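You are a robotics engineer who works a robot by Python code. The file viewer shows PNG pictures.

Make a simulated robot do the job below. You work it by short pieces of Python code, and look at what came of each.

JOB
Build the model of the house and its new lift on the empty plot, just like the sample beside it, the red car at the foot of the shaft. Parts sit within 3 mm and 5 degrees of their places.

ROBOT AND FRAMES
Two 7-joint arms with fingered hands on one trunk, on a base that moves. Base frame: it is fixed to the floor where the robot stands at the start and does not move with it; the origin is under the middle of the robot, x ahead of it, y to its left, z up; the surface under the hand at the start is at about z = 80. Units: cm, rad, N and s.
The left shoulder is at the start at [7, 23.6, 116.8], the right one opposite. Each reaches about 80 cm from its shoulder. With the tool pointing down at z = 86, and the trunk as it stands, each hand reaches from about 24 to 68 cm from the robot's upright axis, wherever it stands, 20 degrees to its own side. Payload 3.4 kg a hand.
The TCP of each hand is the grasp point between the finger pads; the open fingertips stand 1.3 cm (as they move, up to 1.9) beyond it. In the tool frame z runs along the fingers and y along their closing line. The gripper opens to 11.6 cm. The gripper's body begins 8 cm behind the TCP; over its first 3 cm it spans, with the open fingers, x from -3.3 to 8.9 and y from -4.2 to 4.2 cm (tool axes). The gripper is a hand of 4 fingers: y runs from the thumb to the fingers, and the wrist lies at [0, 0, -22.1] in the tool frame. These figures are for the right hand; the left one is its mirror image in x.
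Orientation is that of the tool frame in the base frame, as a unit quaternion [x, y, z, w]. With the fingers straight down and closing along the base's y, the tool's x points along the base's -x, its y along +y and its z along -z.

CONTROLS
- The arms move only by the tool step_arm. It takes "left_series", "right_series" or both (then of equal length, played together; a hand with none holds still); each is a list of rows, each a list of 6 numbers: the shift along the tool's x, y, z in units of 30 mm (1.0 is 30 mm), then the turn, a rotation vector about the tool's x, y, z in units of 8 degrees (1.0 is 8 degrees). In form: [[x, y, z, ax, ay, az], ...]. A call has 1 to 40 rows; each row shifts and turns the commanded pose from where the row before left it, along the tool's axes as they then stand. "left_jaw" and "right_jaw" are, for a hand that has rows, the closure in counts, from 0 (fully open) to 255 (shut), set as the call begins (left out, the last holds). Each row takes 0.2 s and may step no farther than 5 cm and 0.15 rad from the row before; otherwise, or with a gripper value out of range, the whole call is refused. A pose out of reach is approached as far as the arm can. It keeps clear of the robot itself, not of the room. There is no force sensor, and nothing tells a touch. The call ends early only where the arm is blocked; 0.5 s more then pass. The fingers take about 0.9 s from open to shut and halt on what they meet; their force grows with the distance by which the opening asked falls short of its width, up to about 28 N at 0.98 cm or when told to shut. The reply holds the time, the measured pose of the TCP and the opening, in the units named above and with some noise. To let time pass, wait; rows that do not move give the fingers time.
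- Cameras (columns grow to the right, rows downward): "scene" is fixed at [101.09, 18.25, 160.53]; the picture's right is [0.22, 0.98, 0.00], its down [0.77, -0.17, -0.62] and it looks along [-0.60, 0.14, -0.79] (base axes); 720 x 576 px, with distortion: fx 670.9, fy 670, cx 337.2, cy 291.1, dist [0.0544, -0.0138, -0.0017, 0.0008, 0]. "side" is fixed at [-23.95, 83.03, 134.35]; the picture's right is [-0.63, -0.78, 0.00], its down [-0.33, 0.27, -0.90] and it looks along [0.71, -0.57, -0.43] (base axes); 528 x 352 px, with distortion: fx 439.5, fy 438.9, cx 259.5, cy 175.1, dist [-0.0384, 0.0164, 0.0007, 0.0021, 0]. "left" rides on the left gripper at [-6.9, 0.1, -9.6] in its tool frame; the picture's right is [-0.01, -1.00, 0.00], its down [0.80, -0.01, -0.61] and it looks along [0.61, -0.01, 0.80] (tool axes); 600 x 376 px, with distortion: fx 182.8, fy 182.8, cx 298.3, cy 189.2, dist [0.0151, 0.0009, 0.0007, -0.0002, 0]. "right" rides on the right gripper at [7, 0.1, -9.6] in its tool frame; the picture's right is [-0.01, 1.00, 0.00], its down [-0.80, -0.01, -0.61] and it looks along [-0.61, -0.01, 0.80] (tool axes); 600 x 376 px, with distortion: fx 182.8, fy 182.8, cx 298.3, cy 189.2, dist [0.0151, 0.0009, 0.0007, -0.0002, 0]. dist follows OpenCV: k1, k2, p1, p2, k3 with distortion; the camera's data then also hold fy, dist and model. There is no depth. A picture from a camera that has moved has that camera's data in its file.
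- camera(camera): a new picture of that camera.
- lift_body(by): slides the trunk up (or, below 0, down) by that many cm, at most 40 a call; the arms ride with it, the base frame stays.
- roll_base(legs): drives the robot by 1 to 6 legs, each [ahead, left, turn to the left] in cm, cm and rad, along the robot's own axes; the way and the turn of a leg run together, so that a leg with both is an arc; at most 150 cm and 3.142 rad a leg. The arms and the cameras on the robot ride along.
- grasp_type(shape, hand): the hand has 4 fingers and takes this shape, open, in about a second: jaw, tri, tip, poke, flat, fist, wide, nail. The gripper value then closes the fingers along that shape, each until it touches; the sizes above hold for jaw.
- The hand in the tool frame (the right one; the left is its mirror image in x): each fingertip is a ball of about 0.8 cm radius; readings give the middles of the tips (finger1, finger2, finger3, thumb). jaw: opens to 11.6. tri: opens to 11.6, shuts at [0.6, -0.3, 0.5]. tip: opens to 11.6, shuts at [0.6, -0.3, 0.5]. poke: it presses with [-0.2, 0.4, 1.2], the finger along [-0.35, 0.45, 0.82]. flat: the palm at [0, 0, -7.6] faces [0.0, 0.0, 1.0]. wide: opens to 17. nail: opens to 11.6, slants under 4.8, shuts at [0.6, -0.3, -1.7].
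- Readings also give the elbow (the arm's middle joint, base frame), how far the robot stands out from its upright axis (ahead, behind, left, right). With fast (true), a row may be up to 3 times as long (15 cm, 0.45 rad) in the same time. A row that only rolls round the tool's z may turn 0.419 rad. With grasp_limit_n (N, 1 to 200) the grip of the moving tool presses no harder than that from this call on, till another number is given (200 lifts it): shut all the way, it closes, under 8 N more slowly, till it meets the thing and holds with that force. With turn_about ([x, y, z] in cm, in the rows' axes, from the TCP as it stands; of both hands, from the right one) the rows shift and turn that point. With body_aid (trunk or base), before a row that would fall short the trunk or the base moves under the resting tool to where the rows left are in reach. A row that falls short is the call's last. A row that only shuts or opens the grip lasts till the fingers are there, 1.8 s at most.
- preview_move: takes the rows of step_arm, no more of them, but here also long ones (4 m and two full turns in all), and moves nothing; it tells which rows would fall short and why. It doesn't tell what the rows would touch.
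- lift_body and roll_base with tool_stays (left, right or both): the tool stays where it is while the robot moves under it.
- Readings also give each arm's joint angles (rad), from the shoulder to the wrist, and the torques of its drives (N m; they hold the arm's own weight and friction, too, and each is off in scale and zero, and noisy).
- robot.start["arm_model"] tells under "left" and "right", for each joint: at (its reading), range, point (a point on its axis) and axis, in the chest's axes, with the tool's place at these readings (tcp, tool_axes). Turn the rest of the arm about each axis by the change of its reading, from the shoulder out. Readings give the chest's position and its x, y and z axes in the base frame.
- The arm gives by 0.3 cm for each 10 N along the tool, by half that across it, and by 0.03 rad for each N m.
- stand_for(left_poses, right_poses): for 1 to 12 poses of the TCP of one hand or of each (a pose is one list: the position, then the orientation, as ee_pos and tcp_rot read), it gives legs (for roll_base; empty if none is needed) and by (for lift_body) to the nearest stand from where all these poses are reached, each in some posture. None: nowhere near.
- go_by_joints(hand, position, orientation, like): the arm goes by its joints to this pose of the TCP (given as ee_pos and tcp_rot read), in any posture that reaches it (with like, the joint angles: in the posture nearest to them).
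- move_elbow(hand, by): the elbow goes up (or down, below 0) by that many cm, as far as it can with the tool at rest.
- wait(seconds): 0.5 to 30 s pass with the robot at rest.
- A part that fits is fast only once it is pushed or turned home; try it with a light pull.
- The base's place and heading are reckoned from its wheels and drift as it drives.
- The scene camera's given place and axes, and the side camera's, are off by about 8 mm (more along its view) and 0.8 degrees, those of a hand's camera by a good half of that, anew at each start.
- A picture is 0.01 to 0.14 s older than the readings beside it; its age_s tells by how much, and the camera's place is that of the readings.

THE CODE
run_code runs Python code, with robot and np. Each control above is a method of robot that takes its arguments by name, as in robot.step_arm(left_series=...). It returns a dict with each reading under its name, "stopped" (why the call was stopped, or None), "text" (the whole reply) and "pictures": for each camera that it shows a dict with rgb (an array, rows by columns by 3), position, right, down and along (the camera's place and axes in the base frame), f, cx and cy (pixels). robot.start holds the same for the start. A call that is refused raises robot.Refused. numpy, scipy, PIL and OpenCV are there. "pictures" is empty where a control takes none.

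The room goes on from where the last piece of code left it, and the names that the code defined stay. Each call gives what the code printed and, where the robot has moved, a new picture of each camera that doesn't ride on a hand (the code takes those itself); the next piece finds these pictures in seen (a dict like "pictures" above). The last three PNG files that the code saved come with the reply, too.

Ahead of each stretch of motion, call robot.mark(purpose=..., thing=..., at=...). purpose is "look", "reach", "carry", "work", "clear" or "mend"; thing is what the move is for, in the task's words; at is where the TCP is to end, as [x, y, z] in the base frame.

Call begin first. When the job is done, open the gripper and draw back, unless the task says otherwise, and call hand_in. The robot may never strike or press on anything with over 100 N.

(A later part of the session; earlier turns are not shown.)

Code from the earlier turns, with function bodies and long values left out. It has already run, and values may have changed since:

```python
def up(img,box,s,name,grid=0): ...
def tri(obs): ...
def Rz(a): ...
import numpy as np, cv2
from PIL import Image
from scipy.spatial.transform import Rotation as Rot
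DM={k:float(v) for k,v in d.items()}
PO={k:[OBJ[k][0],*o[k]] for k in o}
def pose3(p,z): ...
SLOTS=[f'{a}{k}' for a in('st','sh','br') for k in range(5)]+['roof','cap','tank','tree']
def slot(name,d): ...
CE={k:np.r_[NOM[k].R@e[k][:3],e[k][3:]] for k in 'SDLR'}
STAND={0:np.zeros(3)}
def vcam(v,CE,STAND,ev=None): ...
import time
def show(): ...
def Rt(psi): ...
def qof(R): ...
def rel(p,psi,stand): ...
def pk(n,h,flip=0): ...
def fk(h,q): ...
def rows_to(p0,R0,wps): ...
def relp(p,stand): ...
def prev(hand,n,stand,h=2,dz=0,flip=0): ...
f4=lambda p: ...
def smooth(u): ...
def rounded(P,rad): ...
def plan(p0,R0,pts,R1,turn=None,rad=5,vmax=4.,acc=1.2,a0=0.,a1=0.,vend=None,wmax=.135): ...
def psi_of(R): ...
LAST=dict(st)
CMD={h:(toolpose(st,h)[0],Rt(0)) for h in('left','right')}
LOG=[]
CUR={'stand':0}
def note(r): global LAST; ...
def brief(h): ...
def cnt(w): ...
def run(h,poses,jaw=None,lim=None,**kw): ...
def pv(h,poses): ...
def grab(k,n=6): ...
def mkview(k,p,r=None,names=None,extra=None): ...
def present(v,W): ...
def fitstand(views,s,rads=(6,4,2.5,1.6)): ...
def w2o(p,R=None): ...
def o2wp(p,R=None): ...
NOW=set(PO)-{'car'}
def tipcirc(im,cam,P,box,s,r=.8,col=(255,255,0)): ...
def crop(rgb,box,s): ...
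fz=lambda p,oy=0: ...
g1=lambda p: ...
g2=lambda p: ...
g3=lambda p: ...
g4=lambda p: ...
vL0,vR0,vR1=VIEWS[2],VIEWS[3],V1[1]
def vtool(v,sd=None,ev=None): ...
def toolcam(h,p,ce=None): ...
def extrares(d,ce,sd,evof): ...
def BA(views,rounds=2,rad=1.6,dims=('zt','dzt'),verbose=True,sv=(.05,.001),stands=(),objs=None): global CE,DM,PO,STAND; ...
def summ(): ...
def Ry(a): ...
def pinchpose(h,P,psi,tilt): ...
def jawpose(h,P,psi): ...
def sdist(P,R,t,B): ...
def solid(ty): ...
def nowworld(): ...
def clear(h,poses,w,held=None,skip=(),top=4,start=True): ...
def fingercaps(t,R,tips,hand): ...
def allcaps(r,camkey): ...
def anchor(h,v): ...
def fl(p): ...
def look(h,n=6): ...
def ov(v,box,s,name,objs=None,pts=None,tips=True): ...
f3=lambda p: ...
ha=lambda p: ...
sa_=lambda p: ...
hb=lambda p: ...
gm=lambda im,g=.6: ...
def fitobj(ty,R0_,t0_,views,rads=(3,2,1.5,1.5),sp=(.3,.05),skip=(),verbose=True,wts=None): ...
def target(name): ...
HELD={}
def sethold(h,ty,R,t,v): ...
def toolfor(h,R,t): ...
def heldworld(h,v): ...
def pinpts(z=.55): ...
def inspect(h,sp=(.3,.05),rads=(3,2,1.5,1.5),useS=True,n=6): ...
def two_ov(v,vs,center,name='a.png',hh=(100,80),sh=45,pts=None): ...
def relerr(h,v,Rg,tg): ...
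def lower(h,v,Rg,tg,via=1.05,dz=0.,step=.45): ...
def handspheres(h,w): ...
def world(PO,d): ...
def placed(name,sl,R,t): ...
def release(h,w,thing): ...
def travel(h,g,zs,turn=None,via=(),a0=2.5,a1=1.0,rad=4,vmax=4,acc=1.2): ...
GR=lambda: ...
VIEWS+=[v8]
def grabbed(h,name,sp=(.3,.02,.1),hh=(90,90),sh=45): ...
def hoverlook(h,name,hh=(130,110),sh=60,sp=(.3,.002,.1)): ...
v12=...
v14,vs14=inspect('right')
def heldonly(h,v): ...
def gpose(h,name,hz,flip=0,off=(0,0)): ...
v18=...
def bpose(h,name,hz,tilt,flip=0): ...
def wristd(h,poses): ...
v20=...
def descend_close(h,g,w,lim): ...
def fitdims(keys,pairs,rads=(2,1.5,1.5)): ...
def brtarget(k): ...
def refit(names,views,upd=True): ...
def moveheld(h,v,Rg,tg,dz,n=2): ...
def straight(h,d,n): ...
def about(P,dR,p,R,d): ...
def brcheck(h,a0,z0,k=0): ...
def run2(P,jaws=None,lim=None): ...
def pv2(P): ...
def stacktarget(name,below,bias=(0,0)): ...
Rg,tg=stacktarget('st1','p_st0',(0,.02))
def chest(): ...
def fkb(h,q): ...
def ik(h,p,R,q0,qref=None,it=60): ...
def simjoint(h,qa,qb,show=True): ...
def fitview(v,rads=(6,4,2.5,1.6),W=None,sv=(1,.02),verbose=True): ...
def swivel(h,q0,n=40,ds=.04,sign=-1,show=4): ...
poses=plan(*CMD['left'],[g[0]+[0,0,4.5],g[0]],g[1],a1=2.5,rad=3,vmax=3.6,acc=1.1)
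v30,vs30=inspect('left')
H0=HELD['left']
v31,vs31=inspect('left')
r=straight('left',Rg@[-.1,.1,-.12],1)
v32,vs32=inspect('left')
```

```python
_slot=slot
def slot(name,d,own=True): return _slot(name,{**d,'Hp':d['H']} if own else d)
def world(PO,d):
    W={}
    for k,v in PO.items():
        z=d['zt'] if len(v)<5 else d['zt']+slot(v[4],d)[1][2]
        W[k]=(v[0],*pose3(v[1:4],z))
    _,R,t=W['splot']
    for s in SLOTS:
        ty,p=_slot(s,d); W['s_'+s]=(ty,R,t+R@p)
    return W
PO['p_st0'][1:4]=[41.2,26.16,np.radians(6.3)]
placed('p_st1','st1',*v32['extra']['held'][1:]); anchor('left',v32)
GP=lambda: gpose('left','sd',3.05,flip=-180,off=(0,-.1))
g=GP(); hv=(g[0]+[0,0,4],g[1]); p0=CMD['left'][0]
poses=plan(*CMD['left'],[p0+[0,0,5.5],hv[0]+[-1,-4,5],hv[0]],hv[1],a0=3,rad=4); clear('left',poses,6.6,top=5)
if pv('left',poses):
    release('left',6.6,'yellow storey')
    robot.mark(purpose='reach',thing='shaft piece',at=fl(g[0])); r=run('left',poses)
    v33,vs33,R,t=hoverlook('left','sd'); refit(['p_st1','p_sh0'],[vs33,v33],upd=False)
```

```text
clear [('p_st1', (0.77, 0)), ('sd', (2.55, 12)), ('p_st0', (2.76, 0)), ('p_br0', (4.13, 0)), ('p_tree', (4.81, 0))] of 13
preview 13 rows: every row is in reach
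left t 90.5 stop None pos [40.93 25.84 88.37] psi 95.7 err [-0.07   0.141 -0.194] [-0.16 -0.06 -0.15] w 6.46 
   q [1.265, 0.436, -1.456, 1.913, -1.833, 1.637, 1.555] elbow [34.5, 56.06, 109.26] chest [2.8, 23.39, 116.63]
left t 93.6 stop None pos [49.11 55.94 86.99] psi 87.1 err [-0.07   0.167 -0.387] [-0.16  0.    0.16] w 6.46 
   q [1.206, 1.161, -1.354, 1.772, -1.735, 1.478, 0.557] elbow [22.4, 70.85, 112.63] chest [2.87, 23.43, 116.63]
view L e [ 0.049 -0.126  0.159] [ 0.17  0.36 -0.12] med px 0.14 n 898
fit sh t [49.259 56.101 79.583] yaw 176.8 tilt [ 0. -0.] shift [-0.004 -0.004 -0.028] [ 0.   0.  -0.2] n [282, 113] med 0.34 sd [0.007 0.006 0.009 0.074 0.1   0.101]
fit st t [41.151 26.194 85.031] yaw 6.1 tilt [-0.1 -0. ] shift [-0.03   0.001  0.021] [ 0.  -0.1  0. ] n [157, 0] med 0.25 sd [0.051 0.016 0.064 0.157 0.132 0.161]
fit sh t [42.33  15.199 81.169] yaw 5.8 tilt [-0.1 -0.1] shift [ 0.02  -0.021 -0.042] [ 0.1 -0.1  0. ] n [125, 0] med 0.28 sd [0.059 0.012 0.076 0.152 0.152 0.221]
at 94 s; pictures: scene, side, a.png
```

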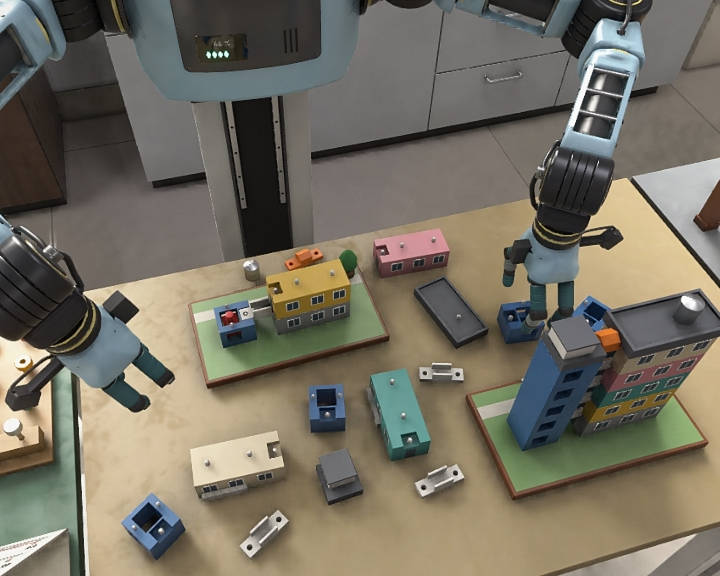

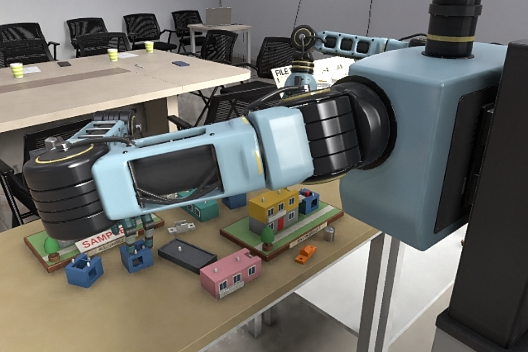

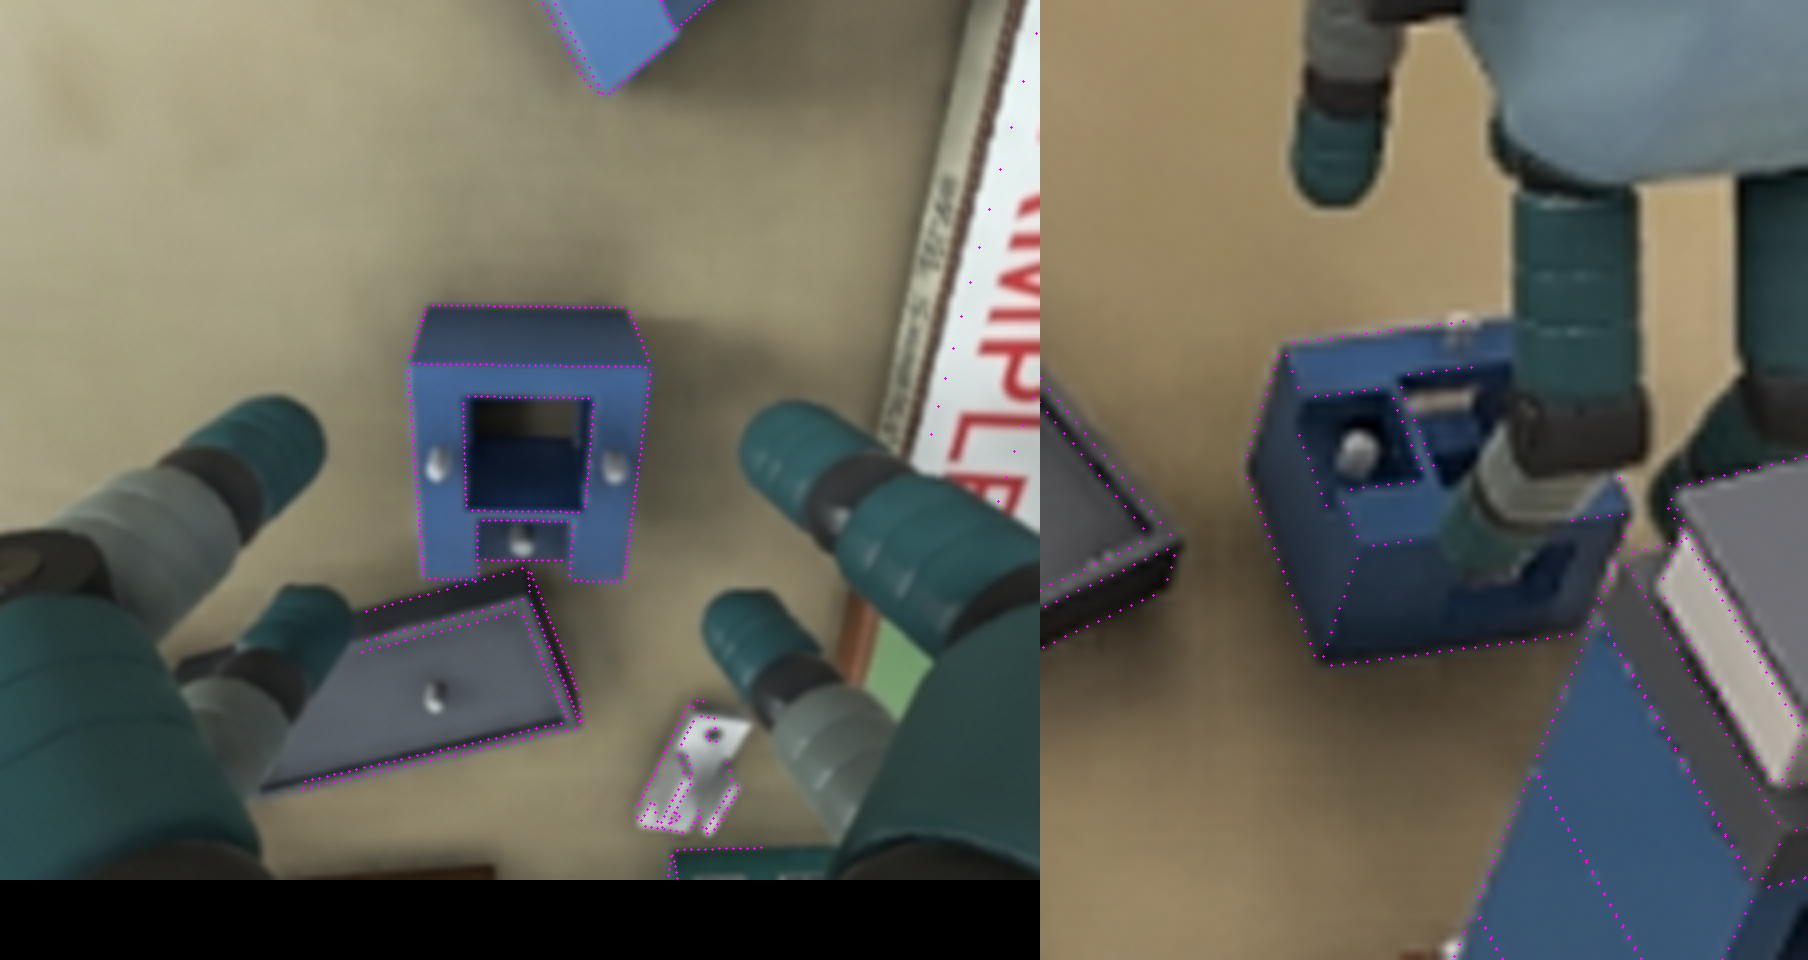

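```python
def grabbed(h,name,sp=(.3,.02,.1),hh=(90,90),sh=45):
    NOW.discard(name); v=look(h); ty,R,t=world(PO,DM)[name]; v['extra']={'held':(ty,R,t)}; fitview(v,rads=(3,2,1.6,1.6),sv=(.1,.0012))
    vs=mkview('S',grab('S',4),names=set(NOW)); R,t=fitobj(ty,R,t,[v,vs],sp=sp,rads=(4,3,2,1.5))
    v['extra']={'held':(ty,R,t)}; vs['extra']={'held':(ty,R,t)}; sethold(h,ty,R,t,v); anchor(h,v); two_ov(v,vs,t+[0,0,2.5],hh=hh,sh=sh,name='b.png'); return v,vs
r=descend_close('left',GP(),None,16)
v34,vs34=grabbed('left','sd',hh=(100,100),sh=45)
assert 3.8<r['left_width']<4.8
Rg,tg=stacktarget('sh1','p_sh0',(0,-.02)); g=toolfor('left',Rg,tg+[0,0,1.8])
poses=travel('left',g,g[0][2]+5.5,turn=-171,a0=2.5,a1=3,rad=[5,2.5],vmax=3.8,acc=1.1); clear('left',poses,4.6,held=HELD['left'],top=7)
if pv('left',poses):
    robot.mark(purpose='carry',thing='shaft piece',at=fl(g[0]-[0,0,1.8])); r=run('left',poses)
    v35,vs35=inspect('left'); relerr('left',v35,Rg,tg); two_ov(v35,vs35,tg+[0,0,3],hh=(110,110),sh=45)
```

```text
left t 94.9 stop None pos [49.18 55.76 83.41] psi 86.5 err [ 0.    -0.013  0.033] [-0.34 -0.48 -0.41] w 6.46 
   q [1.141, 1.14, -1.384, 1.745, -1.784, 1.389, 0.552] elbow [22.72, 70.7, 111.45] chest [2.87, 23.43, 116.63]
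left t 96.6 stop None pos [49.17 55.75 83.39] psi 86.5 err [-0.01  -0.023  0.013] [-0.34 -0.48 -0.41] w 4.21 
   q [1.141, 1.14, -1.384, 1.745, -1.784, 1.389, 0.553] elbow [22.72, 70.7, 111.45] chest [2.88, 23.43, 116.63]
[[-1.9, 2.96, 0.34], [1.86, 2.81, 0.35], [1.86, -2.79, 0.43], [-1.88, -2.72, 0.46]]
view L e [-0.119 -0.043 -0.079] [ 0.1   0.11 -0.  ] med px 0.18 n 514
fit sh t [49.219 56.072 79.607] yaw 177.6 tilt [-0.5  0.3] shift [-0.044 -0.033 -0.003] [-0.3 -0.5  0.5] n [293, 80] med 0.44 sd [0.011 0.006 0.008 0.077 0.186 0.124]
below is off by [ 0.033 -0.021] yaw -0.12
clear [('table/part', (0.35, 0)), ('p_br0/part', (0.66, 30)), ('p_sh0/part', (0.97, 30)), ('p_car/part', (1.21, 30)), ('roof/part', (2.32, 0)), ('table', (2.34, 0)), ('p_st1/part', (2.65, 24))] of 31
preview 31 rows: every row is in reach
left t 104.1 stop None pos [42.12 14.7  90.65] psi -85.1 err [ 0.04  -0.012  0.083] [-0.22 -0.31 -0.04] w 4.21 
   q [1.401, 0.037, -1.52, 1.536, -1.751, 1.6, -1.557] elbow [36.41, 44.99, 112.22] chest [2.81, 23.31, 116.84]
view L e [-0.037  0.018  0.064] [-0.04  0.04  0.06] med px 0.21 n 770
fit sh t [42.452 15.183 86.912] yaw 5.6 tilt [-1.1  0.3] shift [ 0.031 -0.    -0.028] [-0.  -0.8 -0.5] n [272, 33] med 0.47 sd [0.012 0.007 0.009 0.085 0.198 0.14 ]
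part vs seat (seat axes): d [ 0.168 -0.052  1.901] rot [-0.43 -1.02 -0.29]
at 104 s; pictures: scene, side, b.png, a.png
```

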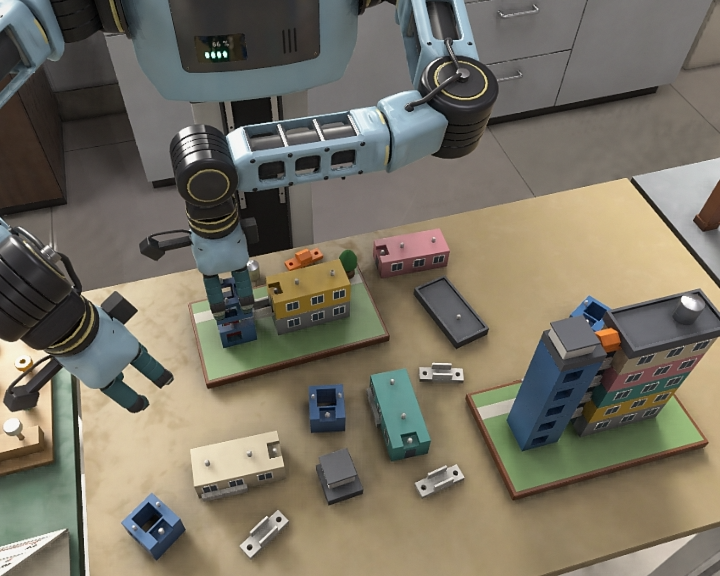

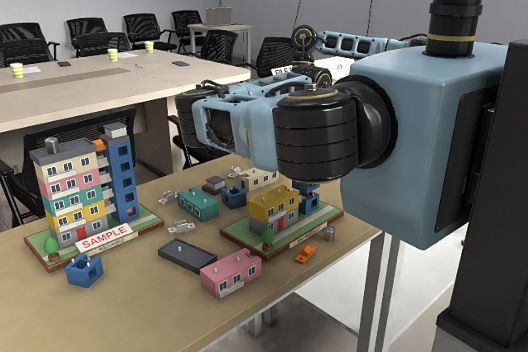

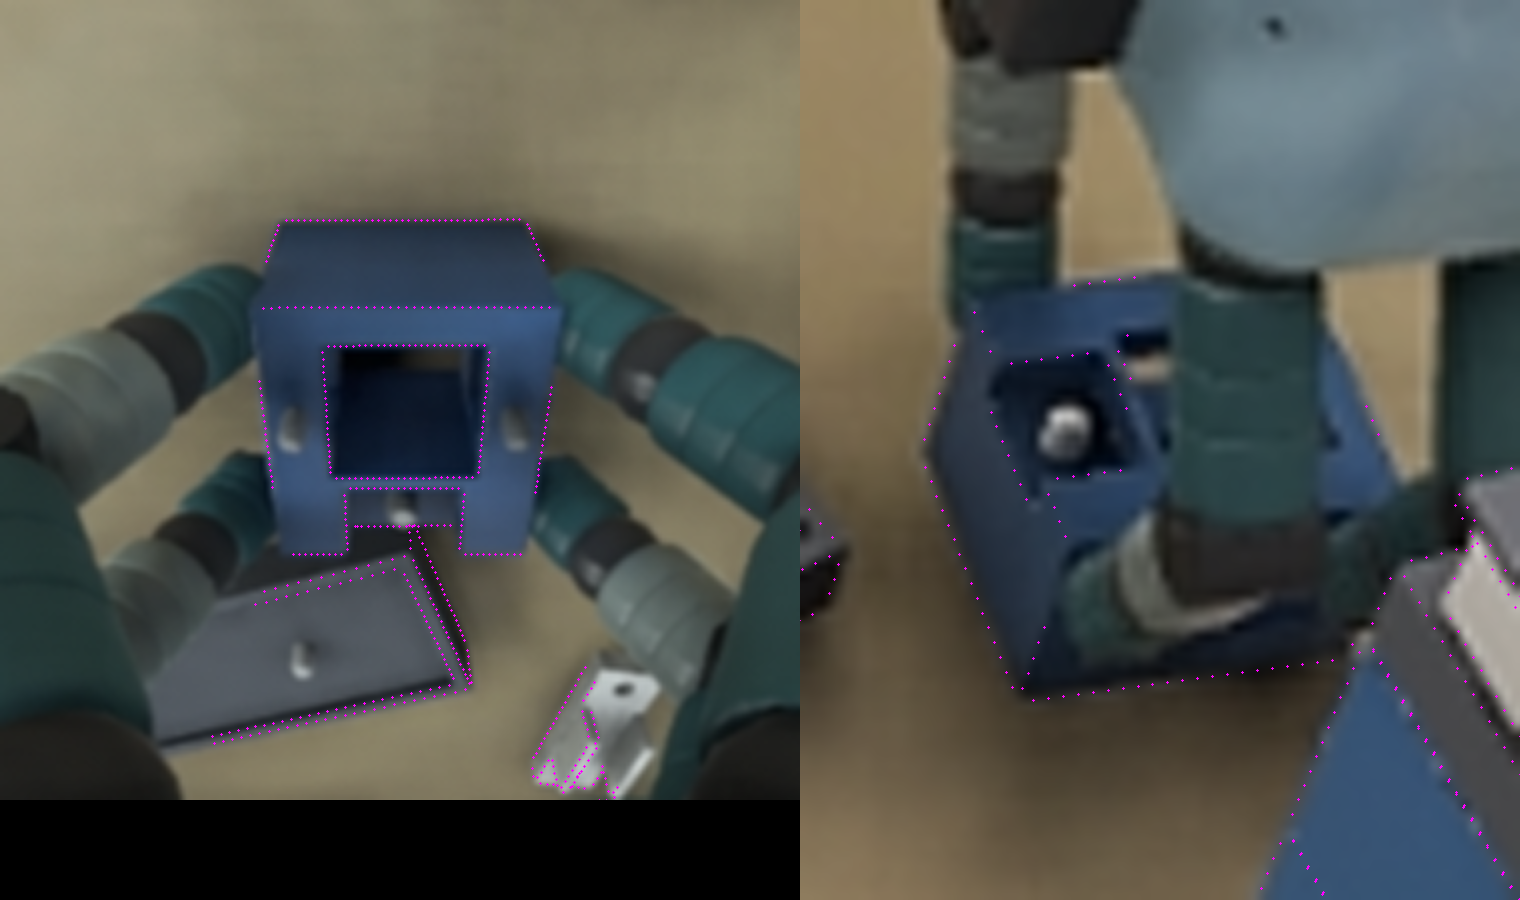

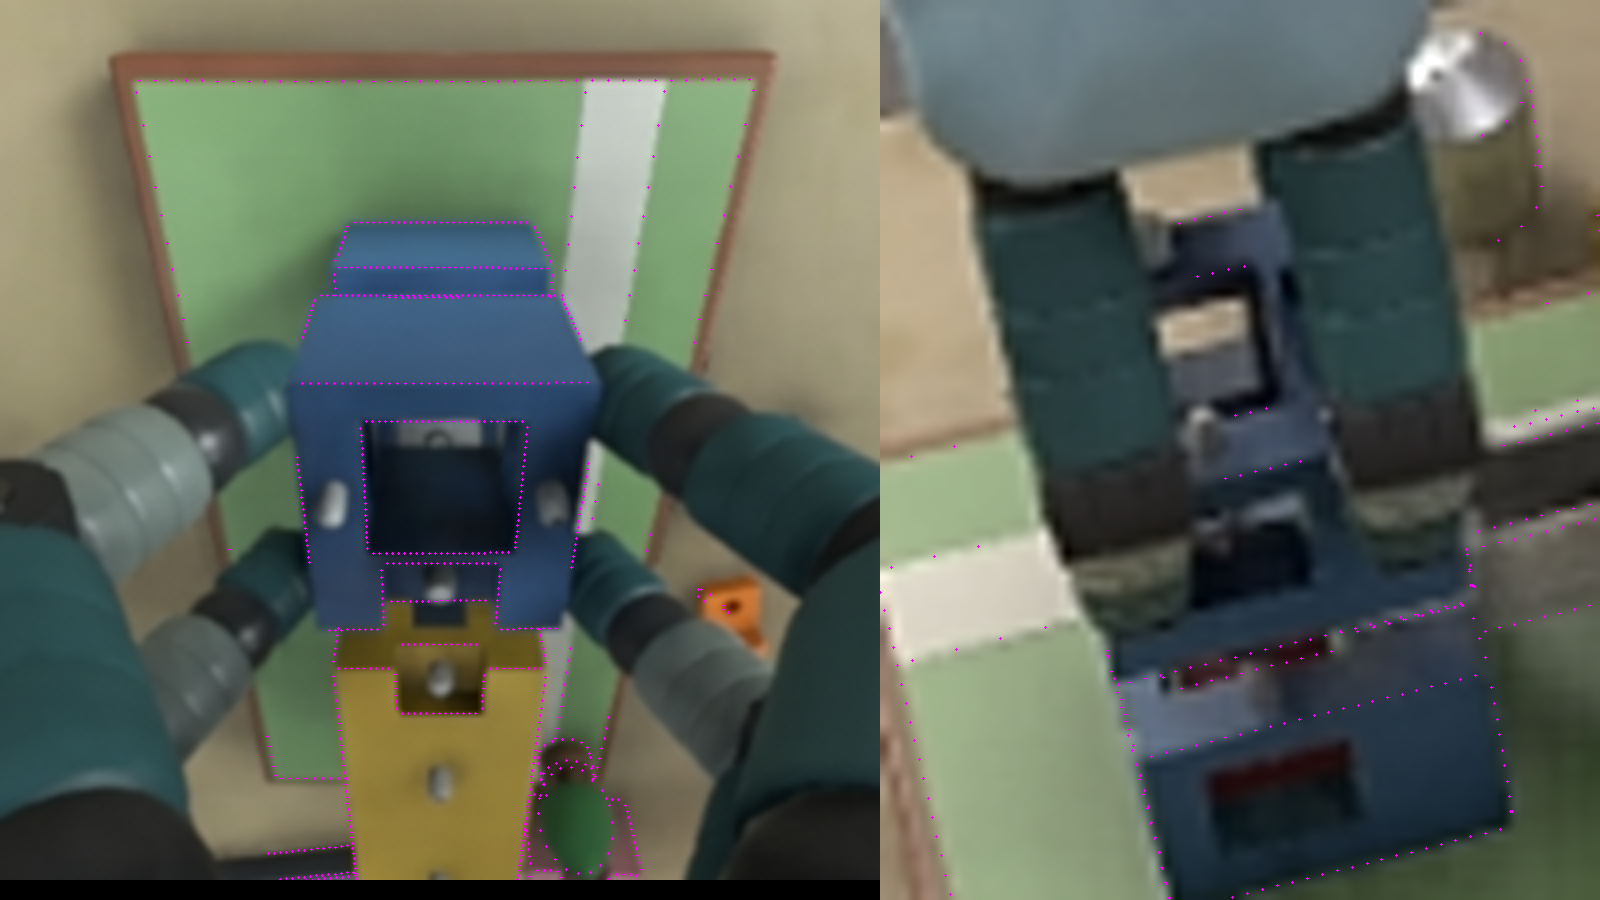

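```python
ty,R,t=v35['extra']['held']; R2=Rot.from_rotvec([0,np.radians(.5),0]).as_matrix()@R; sethold('left',ty,R2,t+R@[0,0,2.8]-R2@[0,0,2.8],v35)
r=lower('left',v35,Rg,tg,via=1.35,dz=-0.16,step=.45); print(r['left_joint torques'],LOG[-2]['left_joint torques'])
H0=HELD['left']; v36,vs36=inspect('left',sp=(.3,.004,.05)); relerr('left',v36,Rg,tg); print('slip',HELD['left'][2]-H0[2]); two_ov(v36,vs36,tg+[0,0,2],hh=(110,110),sh=45)
```

```text
left t 105.3 stop None pos [42.03 14.56 88.75] psi -85.1 err [-0.065 -0.149  0.114] [-0.13 -0.11 -0.49] w 4.21 
   q [1.374, 0.031, -1.55, 1.518, -1.768, 1.571, -1.566] elbow [36.13, 44.8, 111.53] chest [2.79, 23.31, 116.85]
[10.18, -1.4, 4.93, 0.06, -0.06, -0.06, 0.06] [11.99, -0.74, 6.42, 0.52, 0.05, 0.05, 0.03]
view L e [ 0.143 -0.029  0.12 ] [-0.06  0.2   0.19] med px 0.22 n 730
fit sh t [42.283 15.208 85.001] yaw 5.8 tilt [-0.3 -0. ] shift [0.018 0.004 0.002] [ 0.1 -0.4  0.1] n [226, 42] med 0.45 sd [0.009 0.011 0.01  0.114 0.15  0.152]
part vs seat (seat axes): d [ 0.002 -0.01  -0.01 ] rot [-0.03 -0.28 -0.1 ]
slip [ 0.002  0.019 -0.002]
at 105 s; pictures: scene, side, a.png
```

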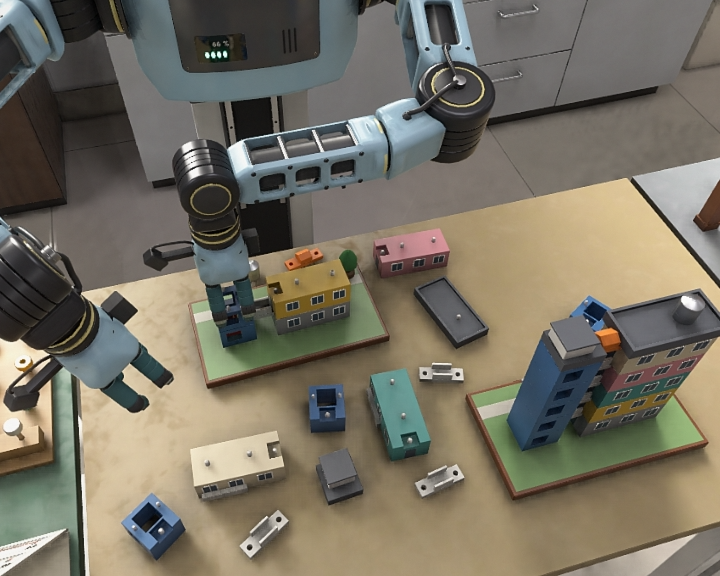

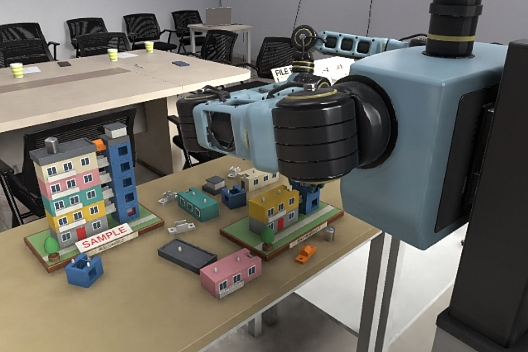

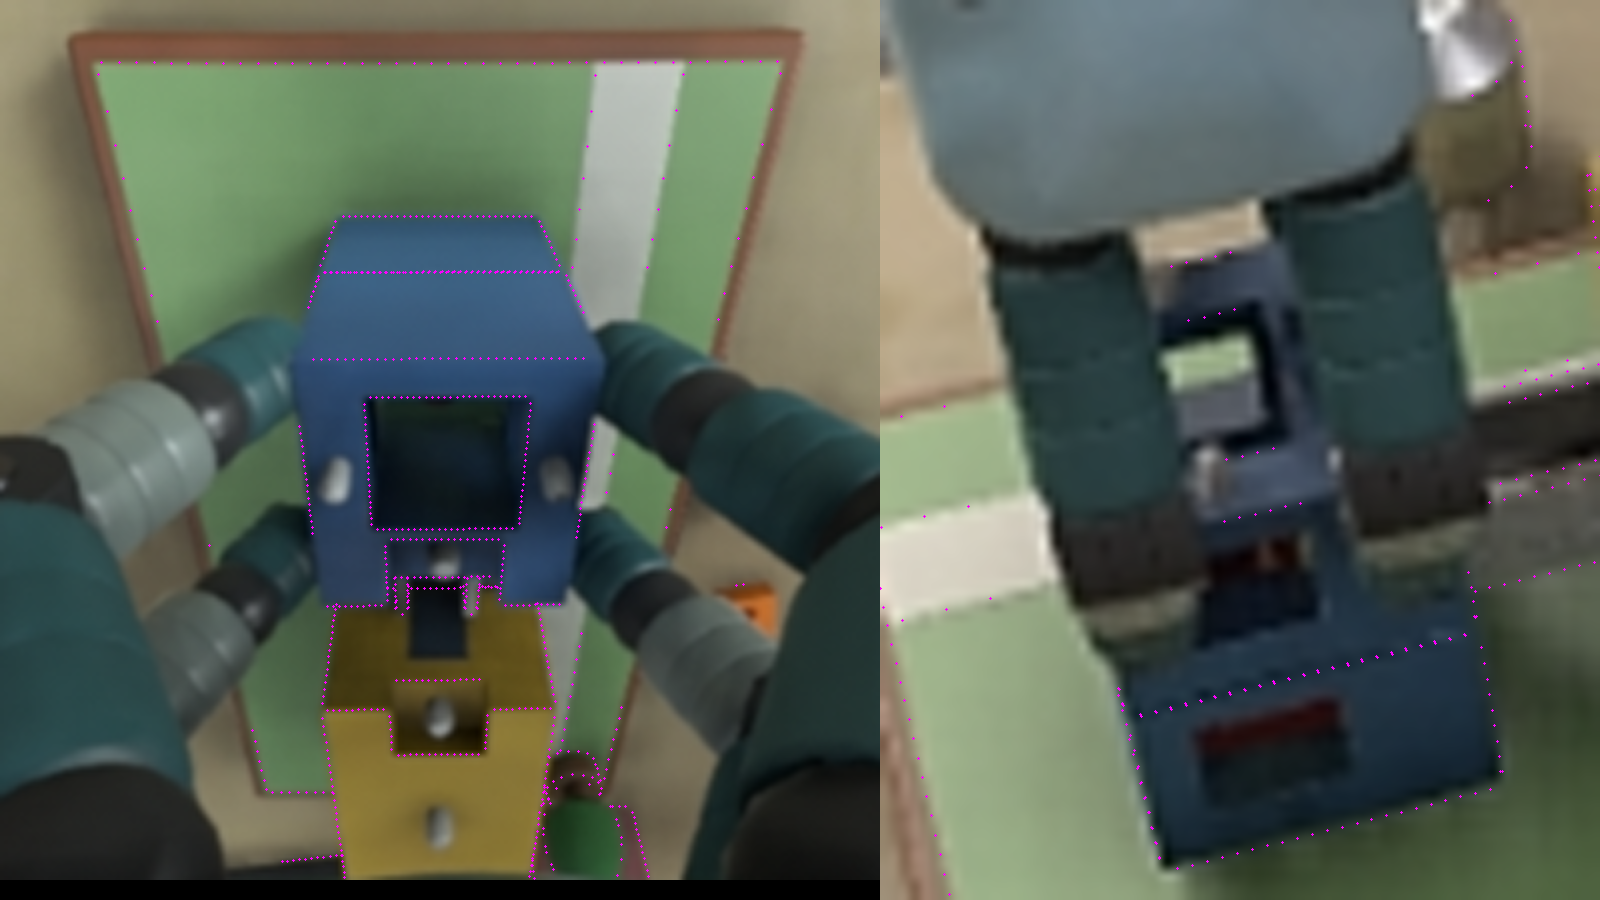

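```python
placed('p_sh1','sh1',*v36['extra']['held'][1:]); anchor('left',v36)
up(gm(v20['rgb'],.6),(300,0,600,200),5,'a.png',20); up(gm(v12['rgb'],.6),(0,0,600,300),2,'b.png',20)
c=vcam(v20,CE,STAND)
print(c.pos)
```

```text
[30.528  0.001 92.273]
at 105 s; pictures: a.png, b.png
```

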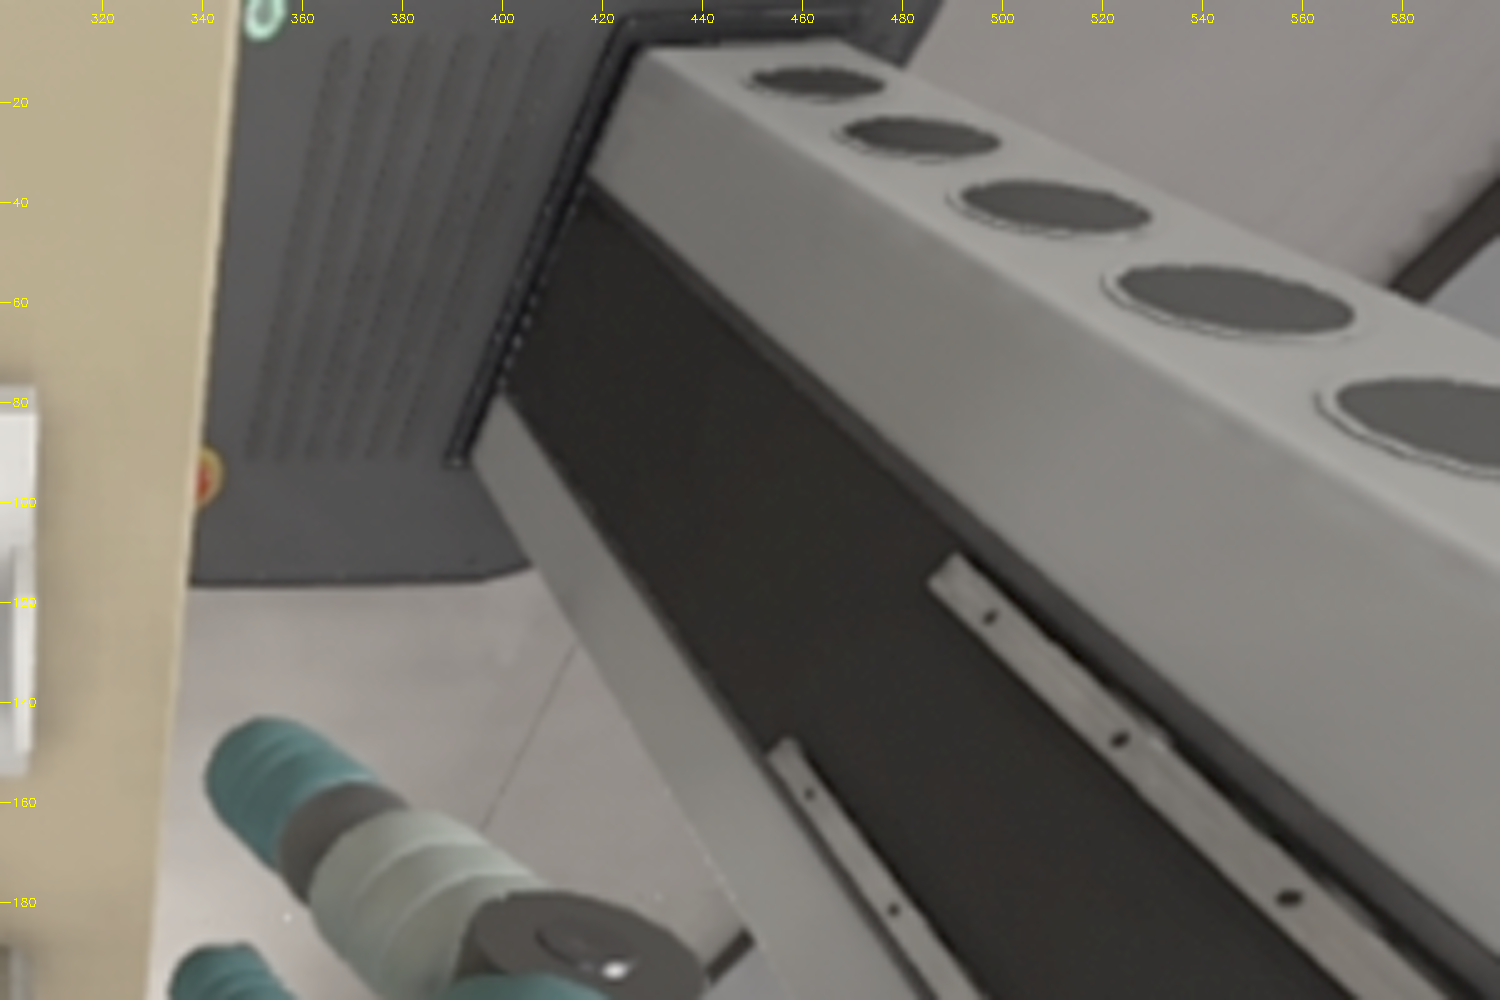

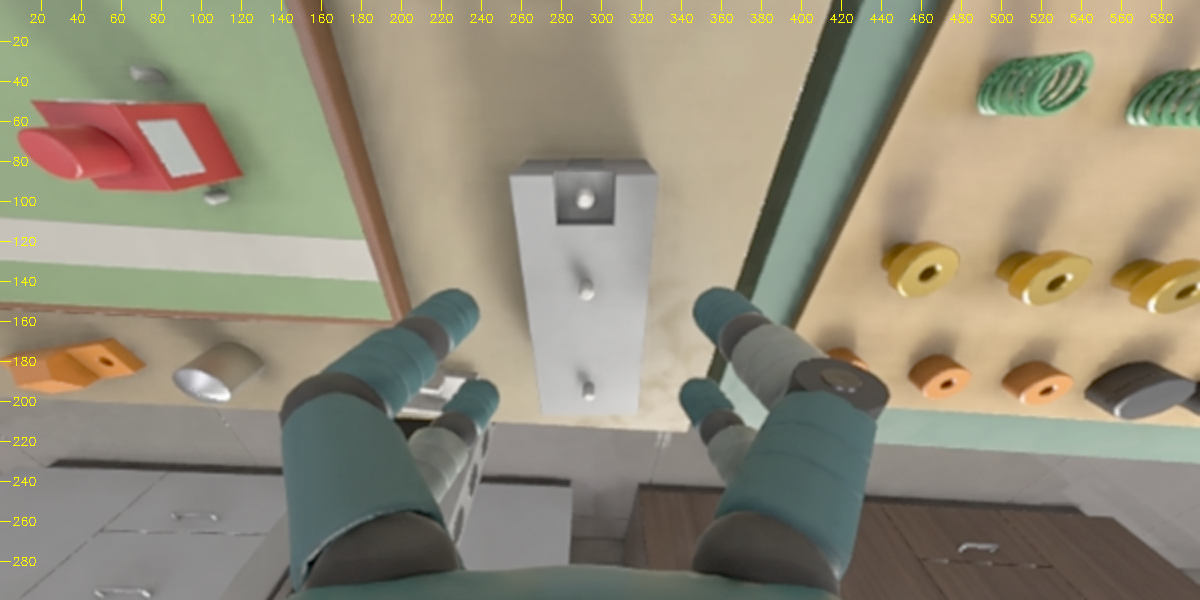

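```python
cD_=vcam(VIEWS[1],CE,STAND); cR0=vcam(vR0,CE,STAND); cR1=vcam(vR1,CE,STAND)
for z in(20,24): print('base edge',c.onz([(350,116),(390,115)],z))
print('sign foot',tri([(cD_,(303,159)),(cR0,(240,153.5)),(cR1,(141,145))]),'other',tri([(cD_,(378.5,130)),(cR0,(82,164.5))]),'top far',tri([(cR0,(17,297)),(cD_,(361,60))]))
for z in(100,105): print(cD_.onz((272,69),z))
for v in(v30,v33,v35,v14,v18,v12): v['skip']={'roof'}
for v in VIEWS: v.setdefault('skip',set()); v['skip']=set(v['skip'])|({'roof'} if v['k'] in 'LR' else set())
VIEWS+=[v30,v33,v35,v14,v18]
keep={k:list(PO[k]) for k in PO}
t0=time.time(); BA(VIEWS,2,dims=['zt','dzt'],stands=(1,),sv=(.07,.0012),objs=[k for k in PO if not k.startswith('p_')]); summ(); zt=DM['zt']; print(time.time()-t0)
print('plot shift',np.array(PO['plot'][1:4])-keep['plot'][1:4])
```

```text
base edge [[ 8.369 47.163 20.   ]
 [-8.858 47.015 20.   ]]
base edge [[ 9.595 44.553 24.   ]
 [-6.678 44.413 24.   ]]
sign foot (array([66.308, -7.683, 80.242]), [array([ 0.1, -0.3]), array([-0.3,  0.2]), array([ 0.8, -0.3])]) other (array([ 69.905, -50.67 ,  79.344]), [array([ 0.1, -0. ]), array([0.1, 0. ])]) top far (array([114.751, -92.198,  93.664]), [array([-4.6,  1. ]), array([-1.5,  1. ])])
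[[103.341 -26.104 100.   ]]
[[ 84.816 -10.23  105.   ]]
n 23001 med 0.42 rms 0.95
n 23003 med 0.42 rms 0.95
zt 79.63 dzt 0.16 PH 1.6 {0: array([0., 0., 0.]), 1: array([0.253, 0.31 , 0.002])} plot [41.536 22.695] 5.8
[[ 0.022  0.046  0.021 -0.059  0.001 -0.08 ]
 [ 0.063 -0.056  0.06  -0.008 -0.072 -0.098]
 [ 0.077  0.019 -0.06  -0.025  0.102  0.001]
 [ 0.111  0.219  0.032  0.014  0.002 -0.052]
 [-0.022 -0.006 -0.009  0.092 -0.005  0.054]
 [ 0.004 -0.03   0.029  0.065  0.06   0.039]
 [-0.015 -0.06   0.042 -0.161  0.104 -0.035]
 [-0.138  0.002 -0.093  0.032 -0.084 -0.047]
 [-0.006 -0.003 -0.06  -0.047  0.134  0.095]
 [-0.059 -0.151 -0.07   0.076 -0.024  0.162]
 [ 0.054 -0.072  0.093  0.049  0.196 -0.109]
 [-0.06   0.013  0.019  0.016  0.078  0.019]
 [ 0.009  0.099  0.001 -0.053 -0.075 -0.022]
 [ 0.045 -0.031 -0.019 -0.016  0.063  0.051]]
S [-0.408 -0.799 -0.635] [-0.447  0.5    0.716]
D [-0.158 -0.098  0.315] [-0.007 -0.381 -0.16 ]
L [-0.225  0.171 -0.388] [-0.094  0.117  0.095]
R [ 0.318 -0.151 -0.754] [ 0.405 -0.161  0.101]
59.1341872215271
plot shift [ 0.035 -0.002 -0.002]
at 105 s; pictures: none, as the robot has not moved
```

```python
def ride(old,new):
    da=new[3]-old[3]
    for k in PO:
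        if k.startswith('p_'):
            p=Rz(da)@[PO[k][1]-old[1],PO[k][2]-old[2],0]; PO[k][1:4]=[new[1]+p[0],new[2]+p[1],PO[k][3]+da]
ride(keep['plot'],PO['plot'])
fitview(v36,rads=(2,1.6),sv=(.15,.003)); anchor('left',v36)
p0=CMD['left'][0]; pl=plan(*CMD['left'],[p0+[0,0,7.5],[48.5,32,97]],Rt(1.2),a0=3,rad=4); clear('left',pl,6.4,top=5)
def roll(leg,s):
    c0=np.array(LAST['chest position']); h0=np.arctan2(LAST['chest axes'][0][1],LAST['chest axes'][0][0])
    r=note(robot.roll_base(legs=[leg])); c1=np.array(r['chest position']); h1=np.arctan2(r['chest axes'][0][1],r['chest axes'][0][0])
    print('rolled',r['stopped'],c1-c0,h1-h0,r['robot x, y, heading'],r['time'])
    for h in CMD: CMD[h]=(np.array(r[h+'_ee_pos']),Rz(h1-h0)@CMD[h][1]); brief(h)
    STAND[s]=STAND[CUR['stand']].copy(); CUR['stand']=s
if pv('left',pl):
    release('left',6.4,'shaft piece'); run('left',pl)
    robot.mark(purpose='reach',thing='white bridge',at=fl(bpose('right','b2',1.33,16)[0]))
    roll([11.3,2.5,0],2)
    V2=[look('left',8),look('right',6)]
    for v in V2: v['skip']={'roof'}
    fitstand(V2,2,rads=(6,4,2.5,1.6,1.6))
    Image.fromarray(np.vstack([ov(v,(0,0,600,260),2,None) for v in V2])).save('a.png')
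```

```text
view L e [ 0.149 -0.038  0.082] [0.01 0.28 0.15] med px 0.21 n 739
clear [('p_sh1', (0.88, 0)), ('p_sh0', (2.59, 0)), ('p_br0', (3.05, 0)), ('p_st1', (3.22, 0)), ('p_car', (3.81, 0))] of 17
preview 17 rows: every row is in reach
left t 106.5 stop None pos [42.1  14.68 88.66] psi -85.1 err [ 0.018 -0.026 -0.096] [-0.08 -0.27 -0.2 ] w 6.28 
   q [1.37, 0.031, -1.552, 1.517, -1.772, 1.569, -1.566] elbow [36.34, 45.04, 111.34] chest [2.8, 23.31, 116.84]
left t 110.4 stop None pos [48.4  31.95 96.86] psi 1.5 err [-0.1  -0.05 -0.14] [-0.23 -0.35  0.29] w 6.28 
   q [1.447, 0.553, -1.353, 1.761, -1.655, 1.735, -0.351] elbow [34.41, 58.97, 114.17] chest [2.86, 23.39, 116.79]
rolled None [11.36  2.36 -0.07] -0.0035998296567830547 [13.45, 25.74, -0.016] 112.4
left t 112.4 stop None pos [59.76 34.27 96.9 ] psi 1.3 err [0. 0. 0.] [ 0.23 -0.11  0.27] w 6.28 
   q [1.447, 0.55, -1.356, 1.756, -1.653, 1.74, -0.353] elbow [45.77, 61.07, 114.15] chest [14.22, 25.75, 116.72]
right t 112.4 stop None pos [68.25  6.21 97.04] psi 123.5 err [0. 0. 0.] [0.15 0.03 0.2 ] w 3.07 
   q [1.496, 0.644, -1.393, 1.197, -1.377, 1.679, -0.019] elbow [43.89, -12.39, 115.38] chest [14.22, 25.75, 116.72]
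6 [0.425 0.374 0.006] 2.27
4 [0.409 0.441 0.006] 1.37
2.5 [0.39  0.483 0.006] 0.99
1.6 [0.382 0.499 0.006] 0.8
1.6 [0.381 0.5   0.006] 0.79
at 112 s; pictures: scene, side, a.png
```

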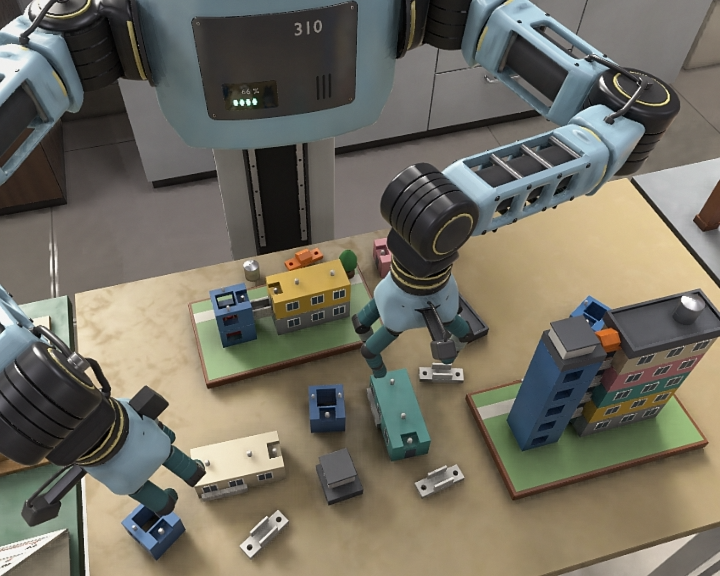

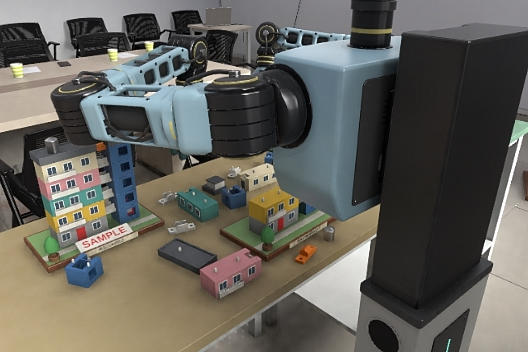

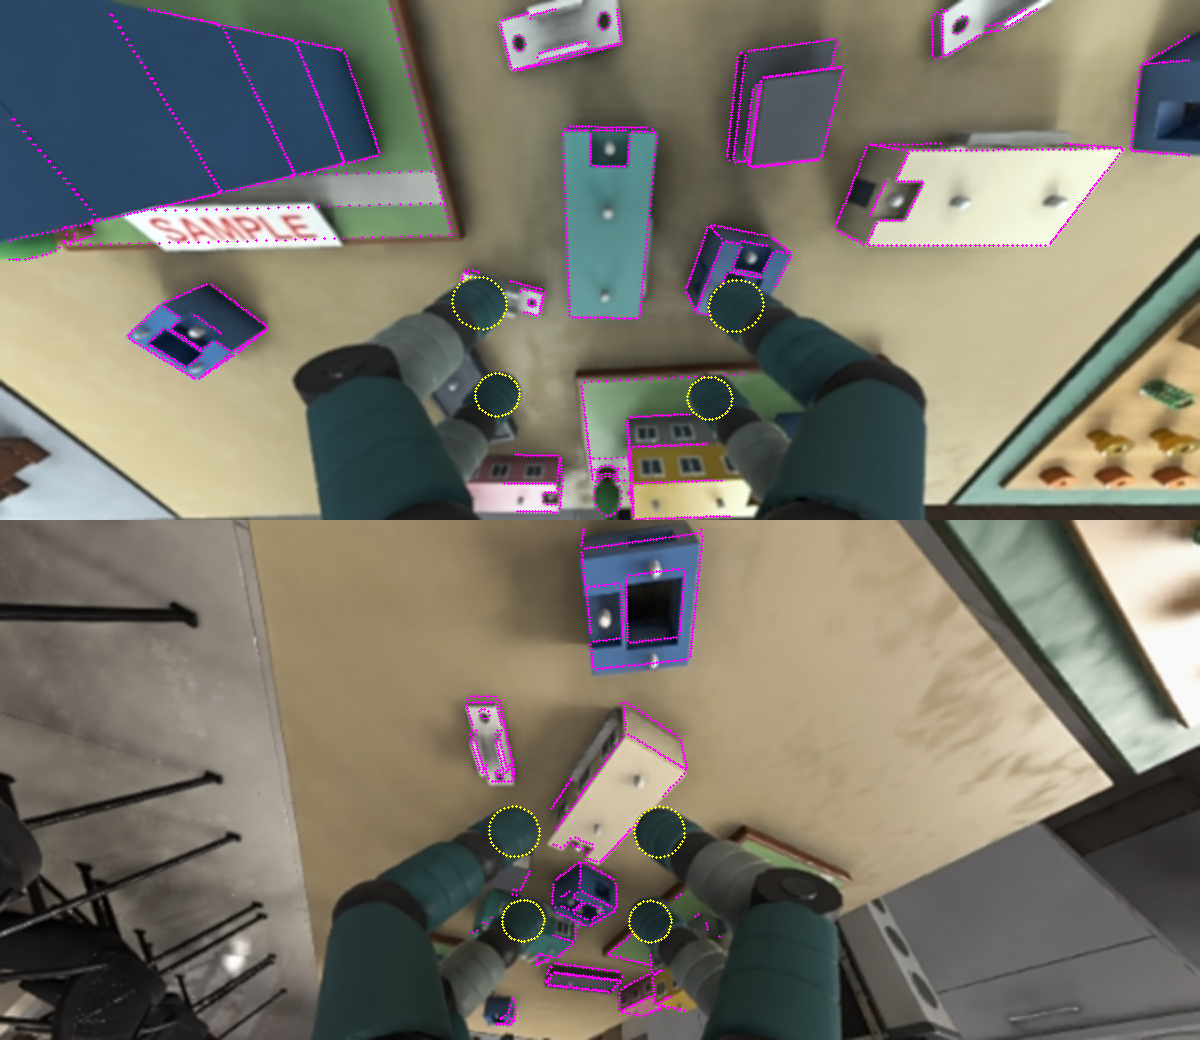

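```python
import inspect as _insp
for k,v in PO.items(): print(k,[round(float(x),3) if not isinstance(x,str) else x for x in v])
print({k:round(float(v),3) for k,v in DM.items()})
p=grab('S',6); Image.fromarray(p['rgb']).resize((1440,1152),Image.LANCZOS).save('c.png')
vr,vs,Rb,tb=hoverlook('right','b2',hh=(100,80),sh=40)
print(PO['b2'][1:4],np.degrees(PO['b2'][3]))
```

```text
plot ['pl', 41.536, 22.695, 0.101]
grey ['st', 38.47, -0.28, 1.729]
cream ['st', 63.02, 13.105, 3.168]
pink ['st', 32.981, 44.071, 0.025]
yellow ['st', 38.45, 55.894, -1.427]
teal ['st', 60.28, 34.735, 1.592]
sa ['sh', 53.636, 0.998, -0.641]
sb ['sh', 68.704, 2.48, -0.893]
sc ['sh', 57.587, 25.563, -1.717]
sd ['sh', 49.372, 56.089, 3.086]
b1 ['br', 30.988, 8.496, -0.008]
b3 ['br', 54.833, 42.53, -0.244]
b2 ['br', 71.818, 15.086, 0.582]
b4 ['br', 69.782, 37.586, 0.219]
orange ['or', 29.548, 27.325, 0.327]
car ['car', 61.956, 0.222, 0.507]
cap ['cap', 67.109, 25.248, -1.441]
tree ['tree', 55.986, 8.844, -0.11]
tank ['tank', 30.924, 18.852, 0.128]
roof ['roof', 44.552, 47.061, -1.283]
se ['sh', 51.293, 66.02, -2.556]
splot ['pl', 65.535, 58.613, 0.071]
car2 ['car', 58.405, 5.055, 0.524]
p_car ['car', 42.361, 14.652, 1.677, 'car']
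p_tree ['tree', 34.961, 33.384, 0.058, 'tree']
p_st0 ['st', 41.242, 26.158, 0.108, 'st0']
p_sh0 ['sh', 42.329, 15.216, 0.099, 'sh0']
p_br0 ['br', 41.958, 19.167, 0.097, 'br0']
p_st1 ['st', 41.223, 26.191, 0.104, 'st1']
p_sh1 ['sh', 42.303, 15.204, 0.1, 'sh1']
{'zt': 79.632, 'PW': 14.756, 'PL': 26.791, 'PH': 1.6, 'W': 5.0, 'L': 11.0, 'H': 3.8, 'p1': -1.6, 'p2': 3.6, 'pn': -4.7, 'hp': 0.555, 'hn': -0.297, 'SW': 4.6, 'SL': 5.0, 'sp': 1.763, 'spy': -0.6, 'sn': 1.7, 'q1': 1.872, 'qs': -8.131, 'qx': -0.013, 'tx': -5.461, 'ty': 11.299, 'hps': 0.551, 'nl': 1.597, 'snl': 1.593, 'nw': 2.1, 'nd': 0.8, 'hw': 2.55, 'GW': 14.0, 'GL': 26.0, 'pa': -5.0, 'pb': -3.21, 'BW': 1.951, 'BL': 6.08, 'BH': 0.737, 'RL': 2.702, 'RT': 0.286, 'RH': 1.948, 'hr': 0.341, 'hs': 4.603, 'OL': 2.2, 'OW': 1.3, 'OH': 1.664, 'FW': 5.403, 'FL': 11.578, 'FH': 1.478, 'FT': 0.35, 'CH': 1.375, 'CR': 3.331, 'cy': -0.612, 'CT': 3.376, 'CP': 3.901, 'KW': 2.2, 'KH': 2.892, 'Kr': 0.561, 'KT': 4.431, 'Tr': 1.164, 'TH': 2.565, 'Er': 1.091, 'EH': 1.069, 'ER': 1.421, 'EZ': 2.94, 'Ek': 1.513, 'hy': 3.5, 'sy': -7.5, 'fy': 3.5, 'fpy': 2.0, 'fph': 1.92, 'Hp': 3.836, 'dzt': 0.163}
view R e [ 0.204 -0.229  0.032] [-0.13  0.13  0.13] med px 0.15 n 557
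fit br t [71.839 15.07  79.681] yaw 33.4 tilt [ 0.1 -0.1] shift [ 0.021 -0.016  0.049] [0.1 0.1 0.1] n [53, 120] med 0.25 sd [0.009 0.008 0.018 0.109 0.109 0.189]
[np.float64(71.81817775298181), np.float64(15.086262378651734), np.float64(0.5818230900480524)] 33.336007483013454
at 112 s; pictures: c.png, a.png
```

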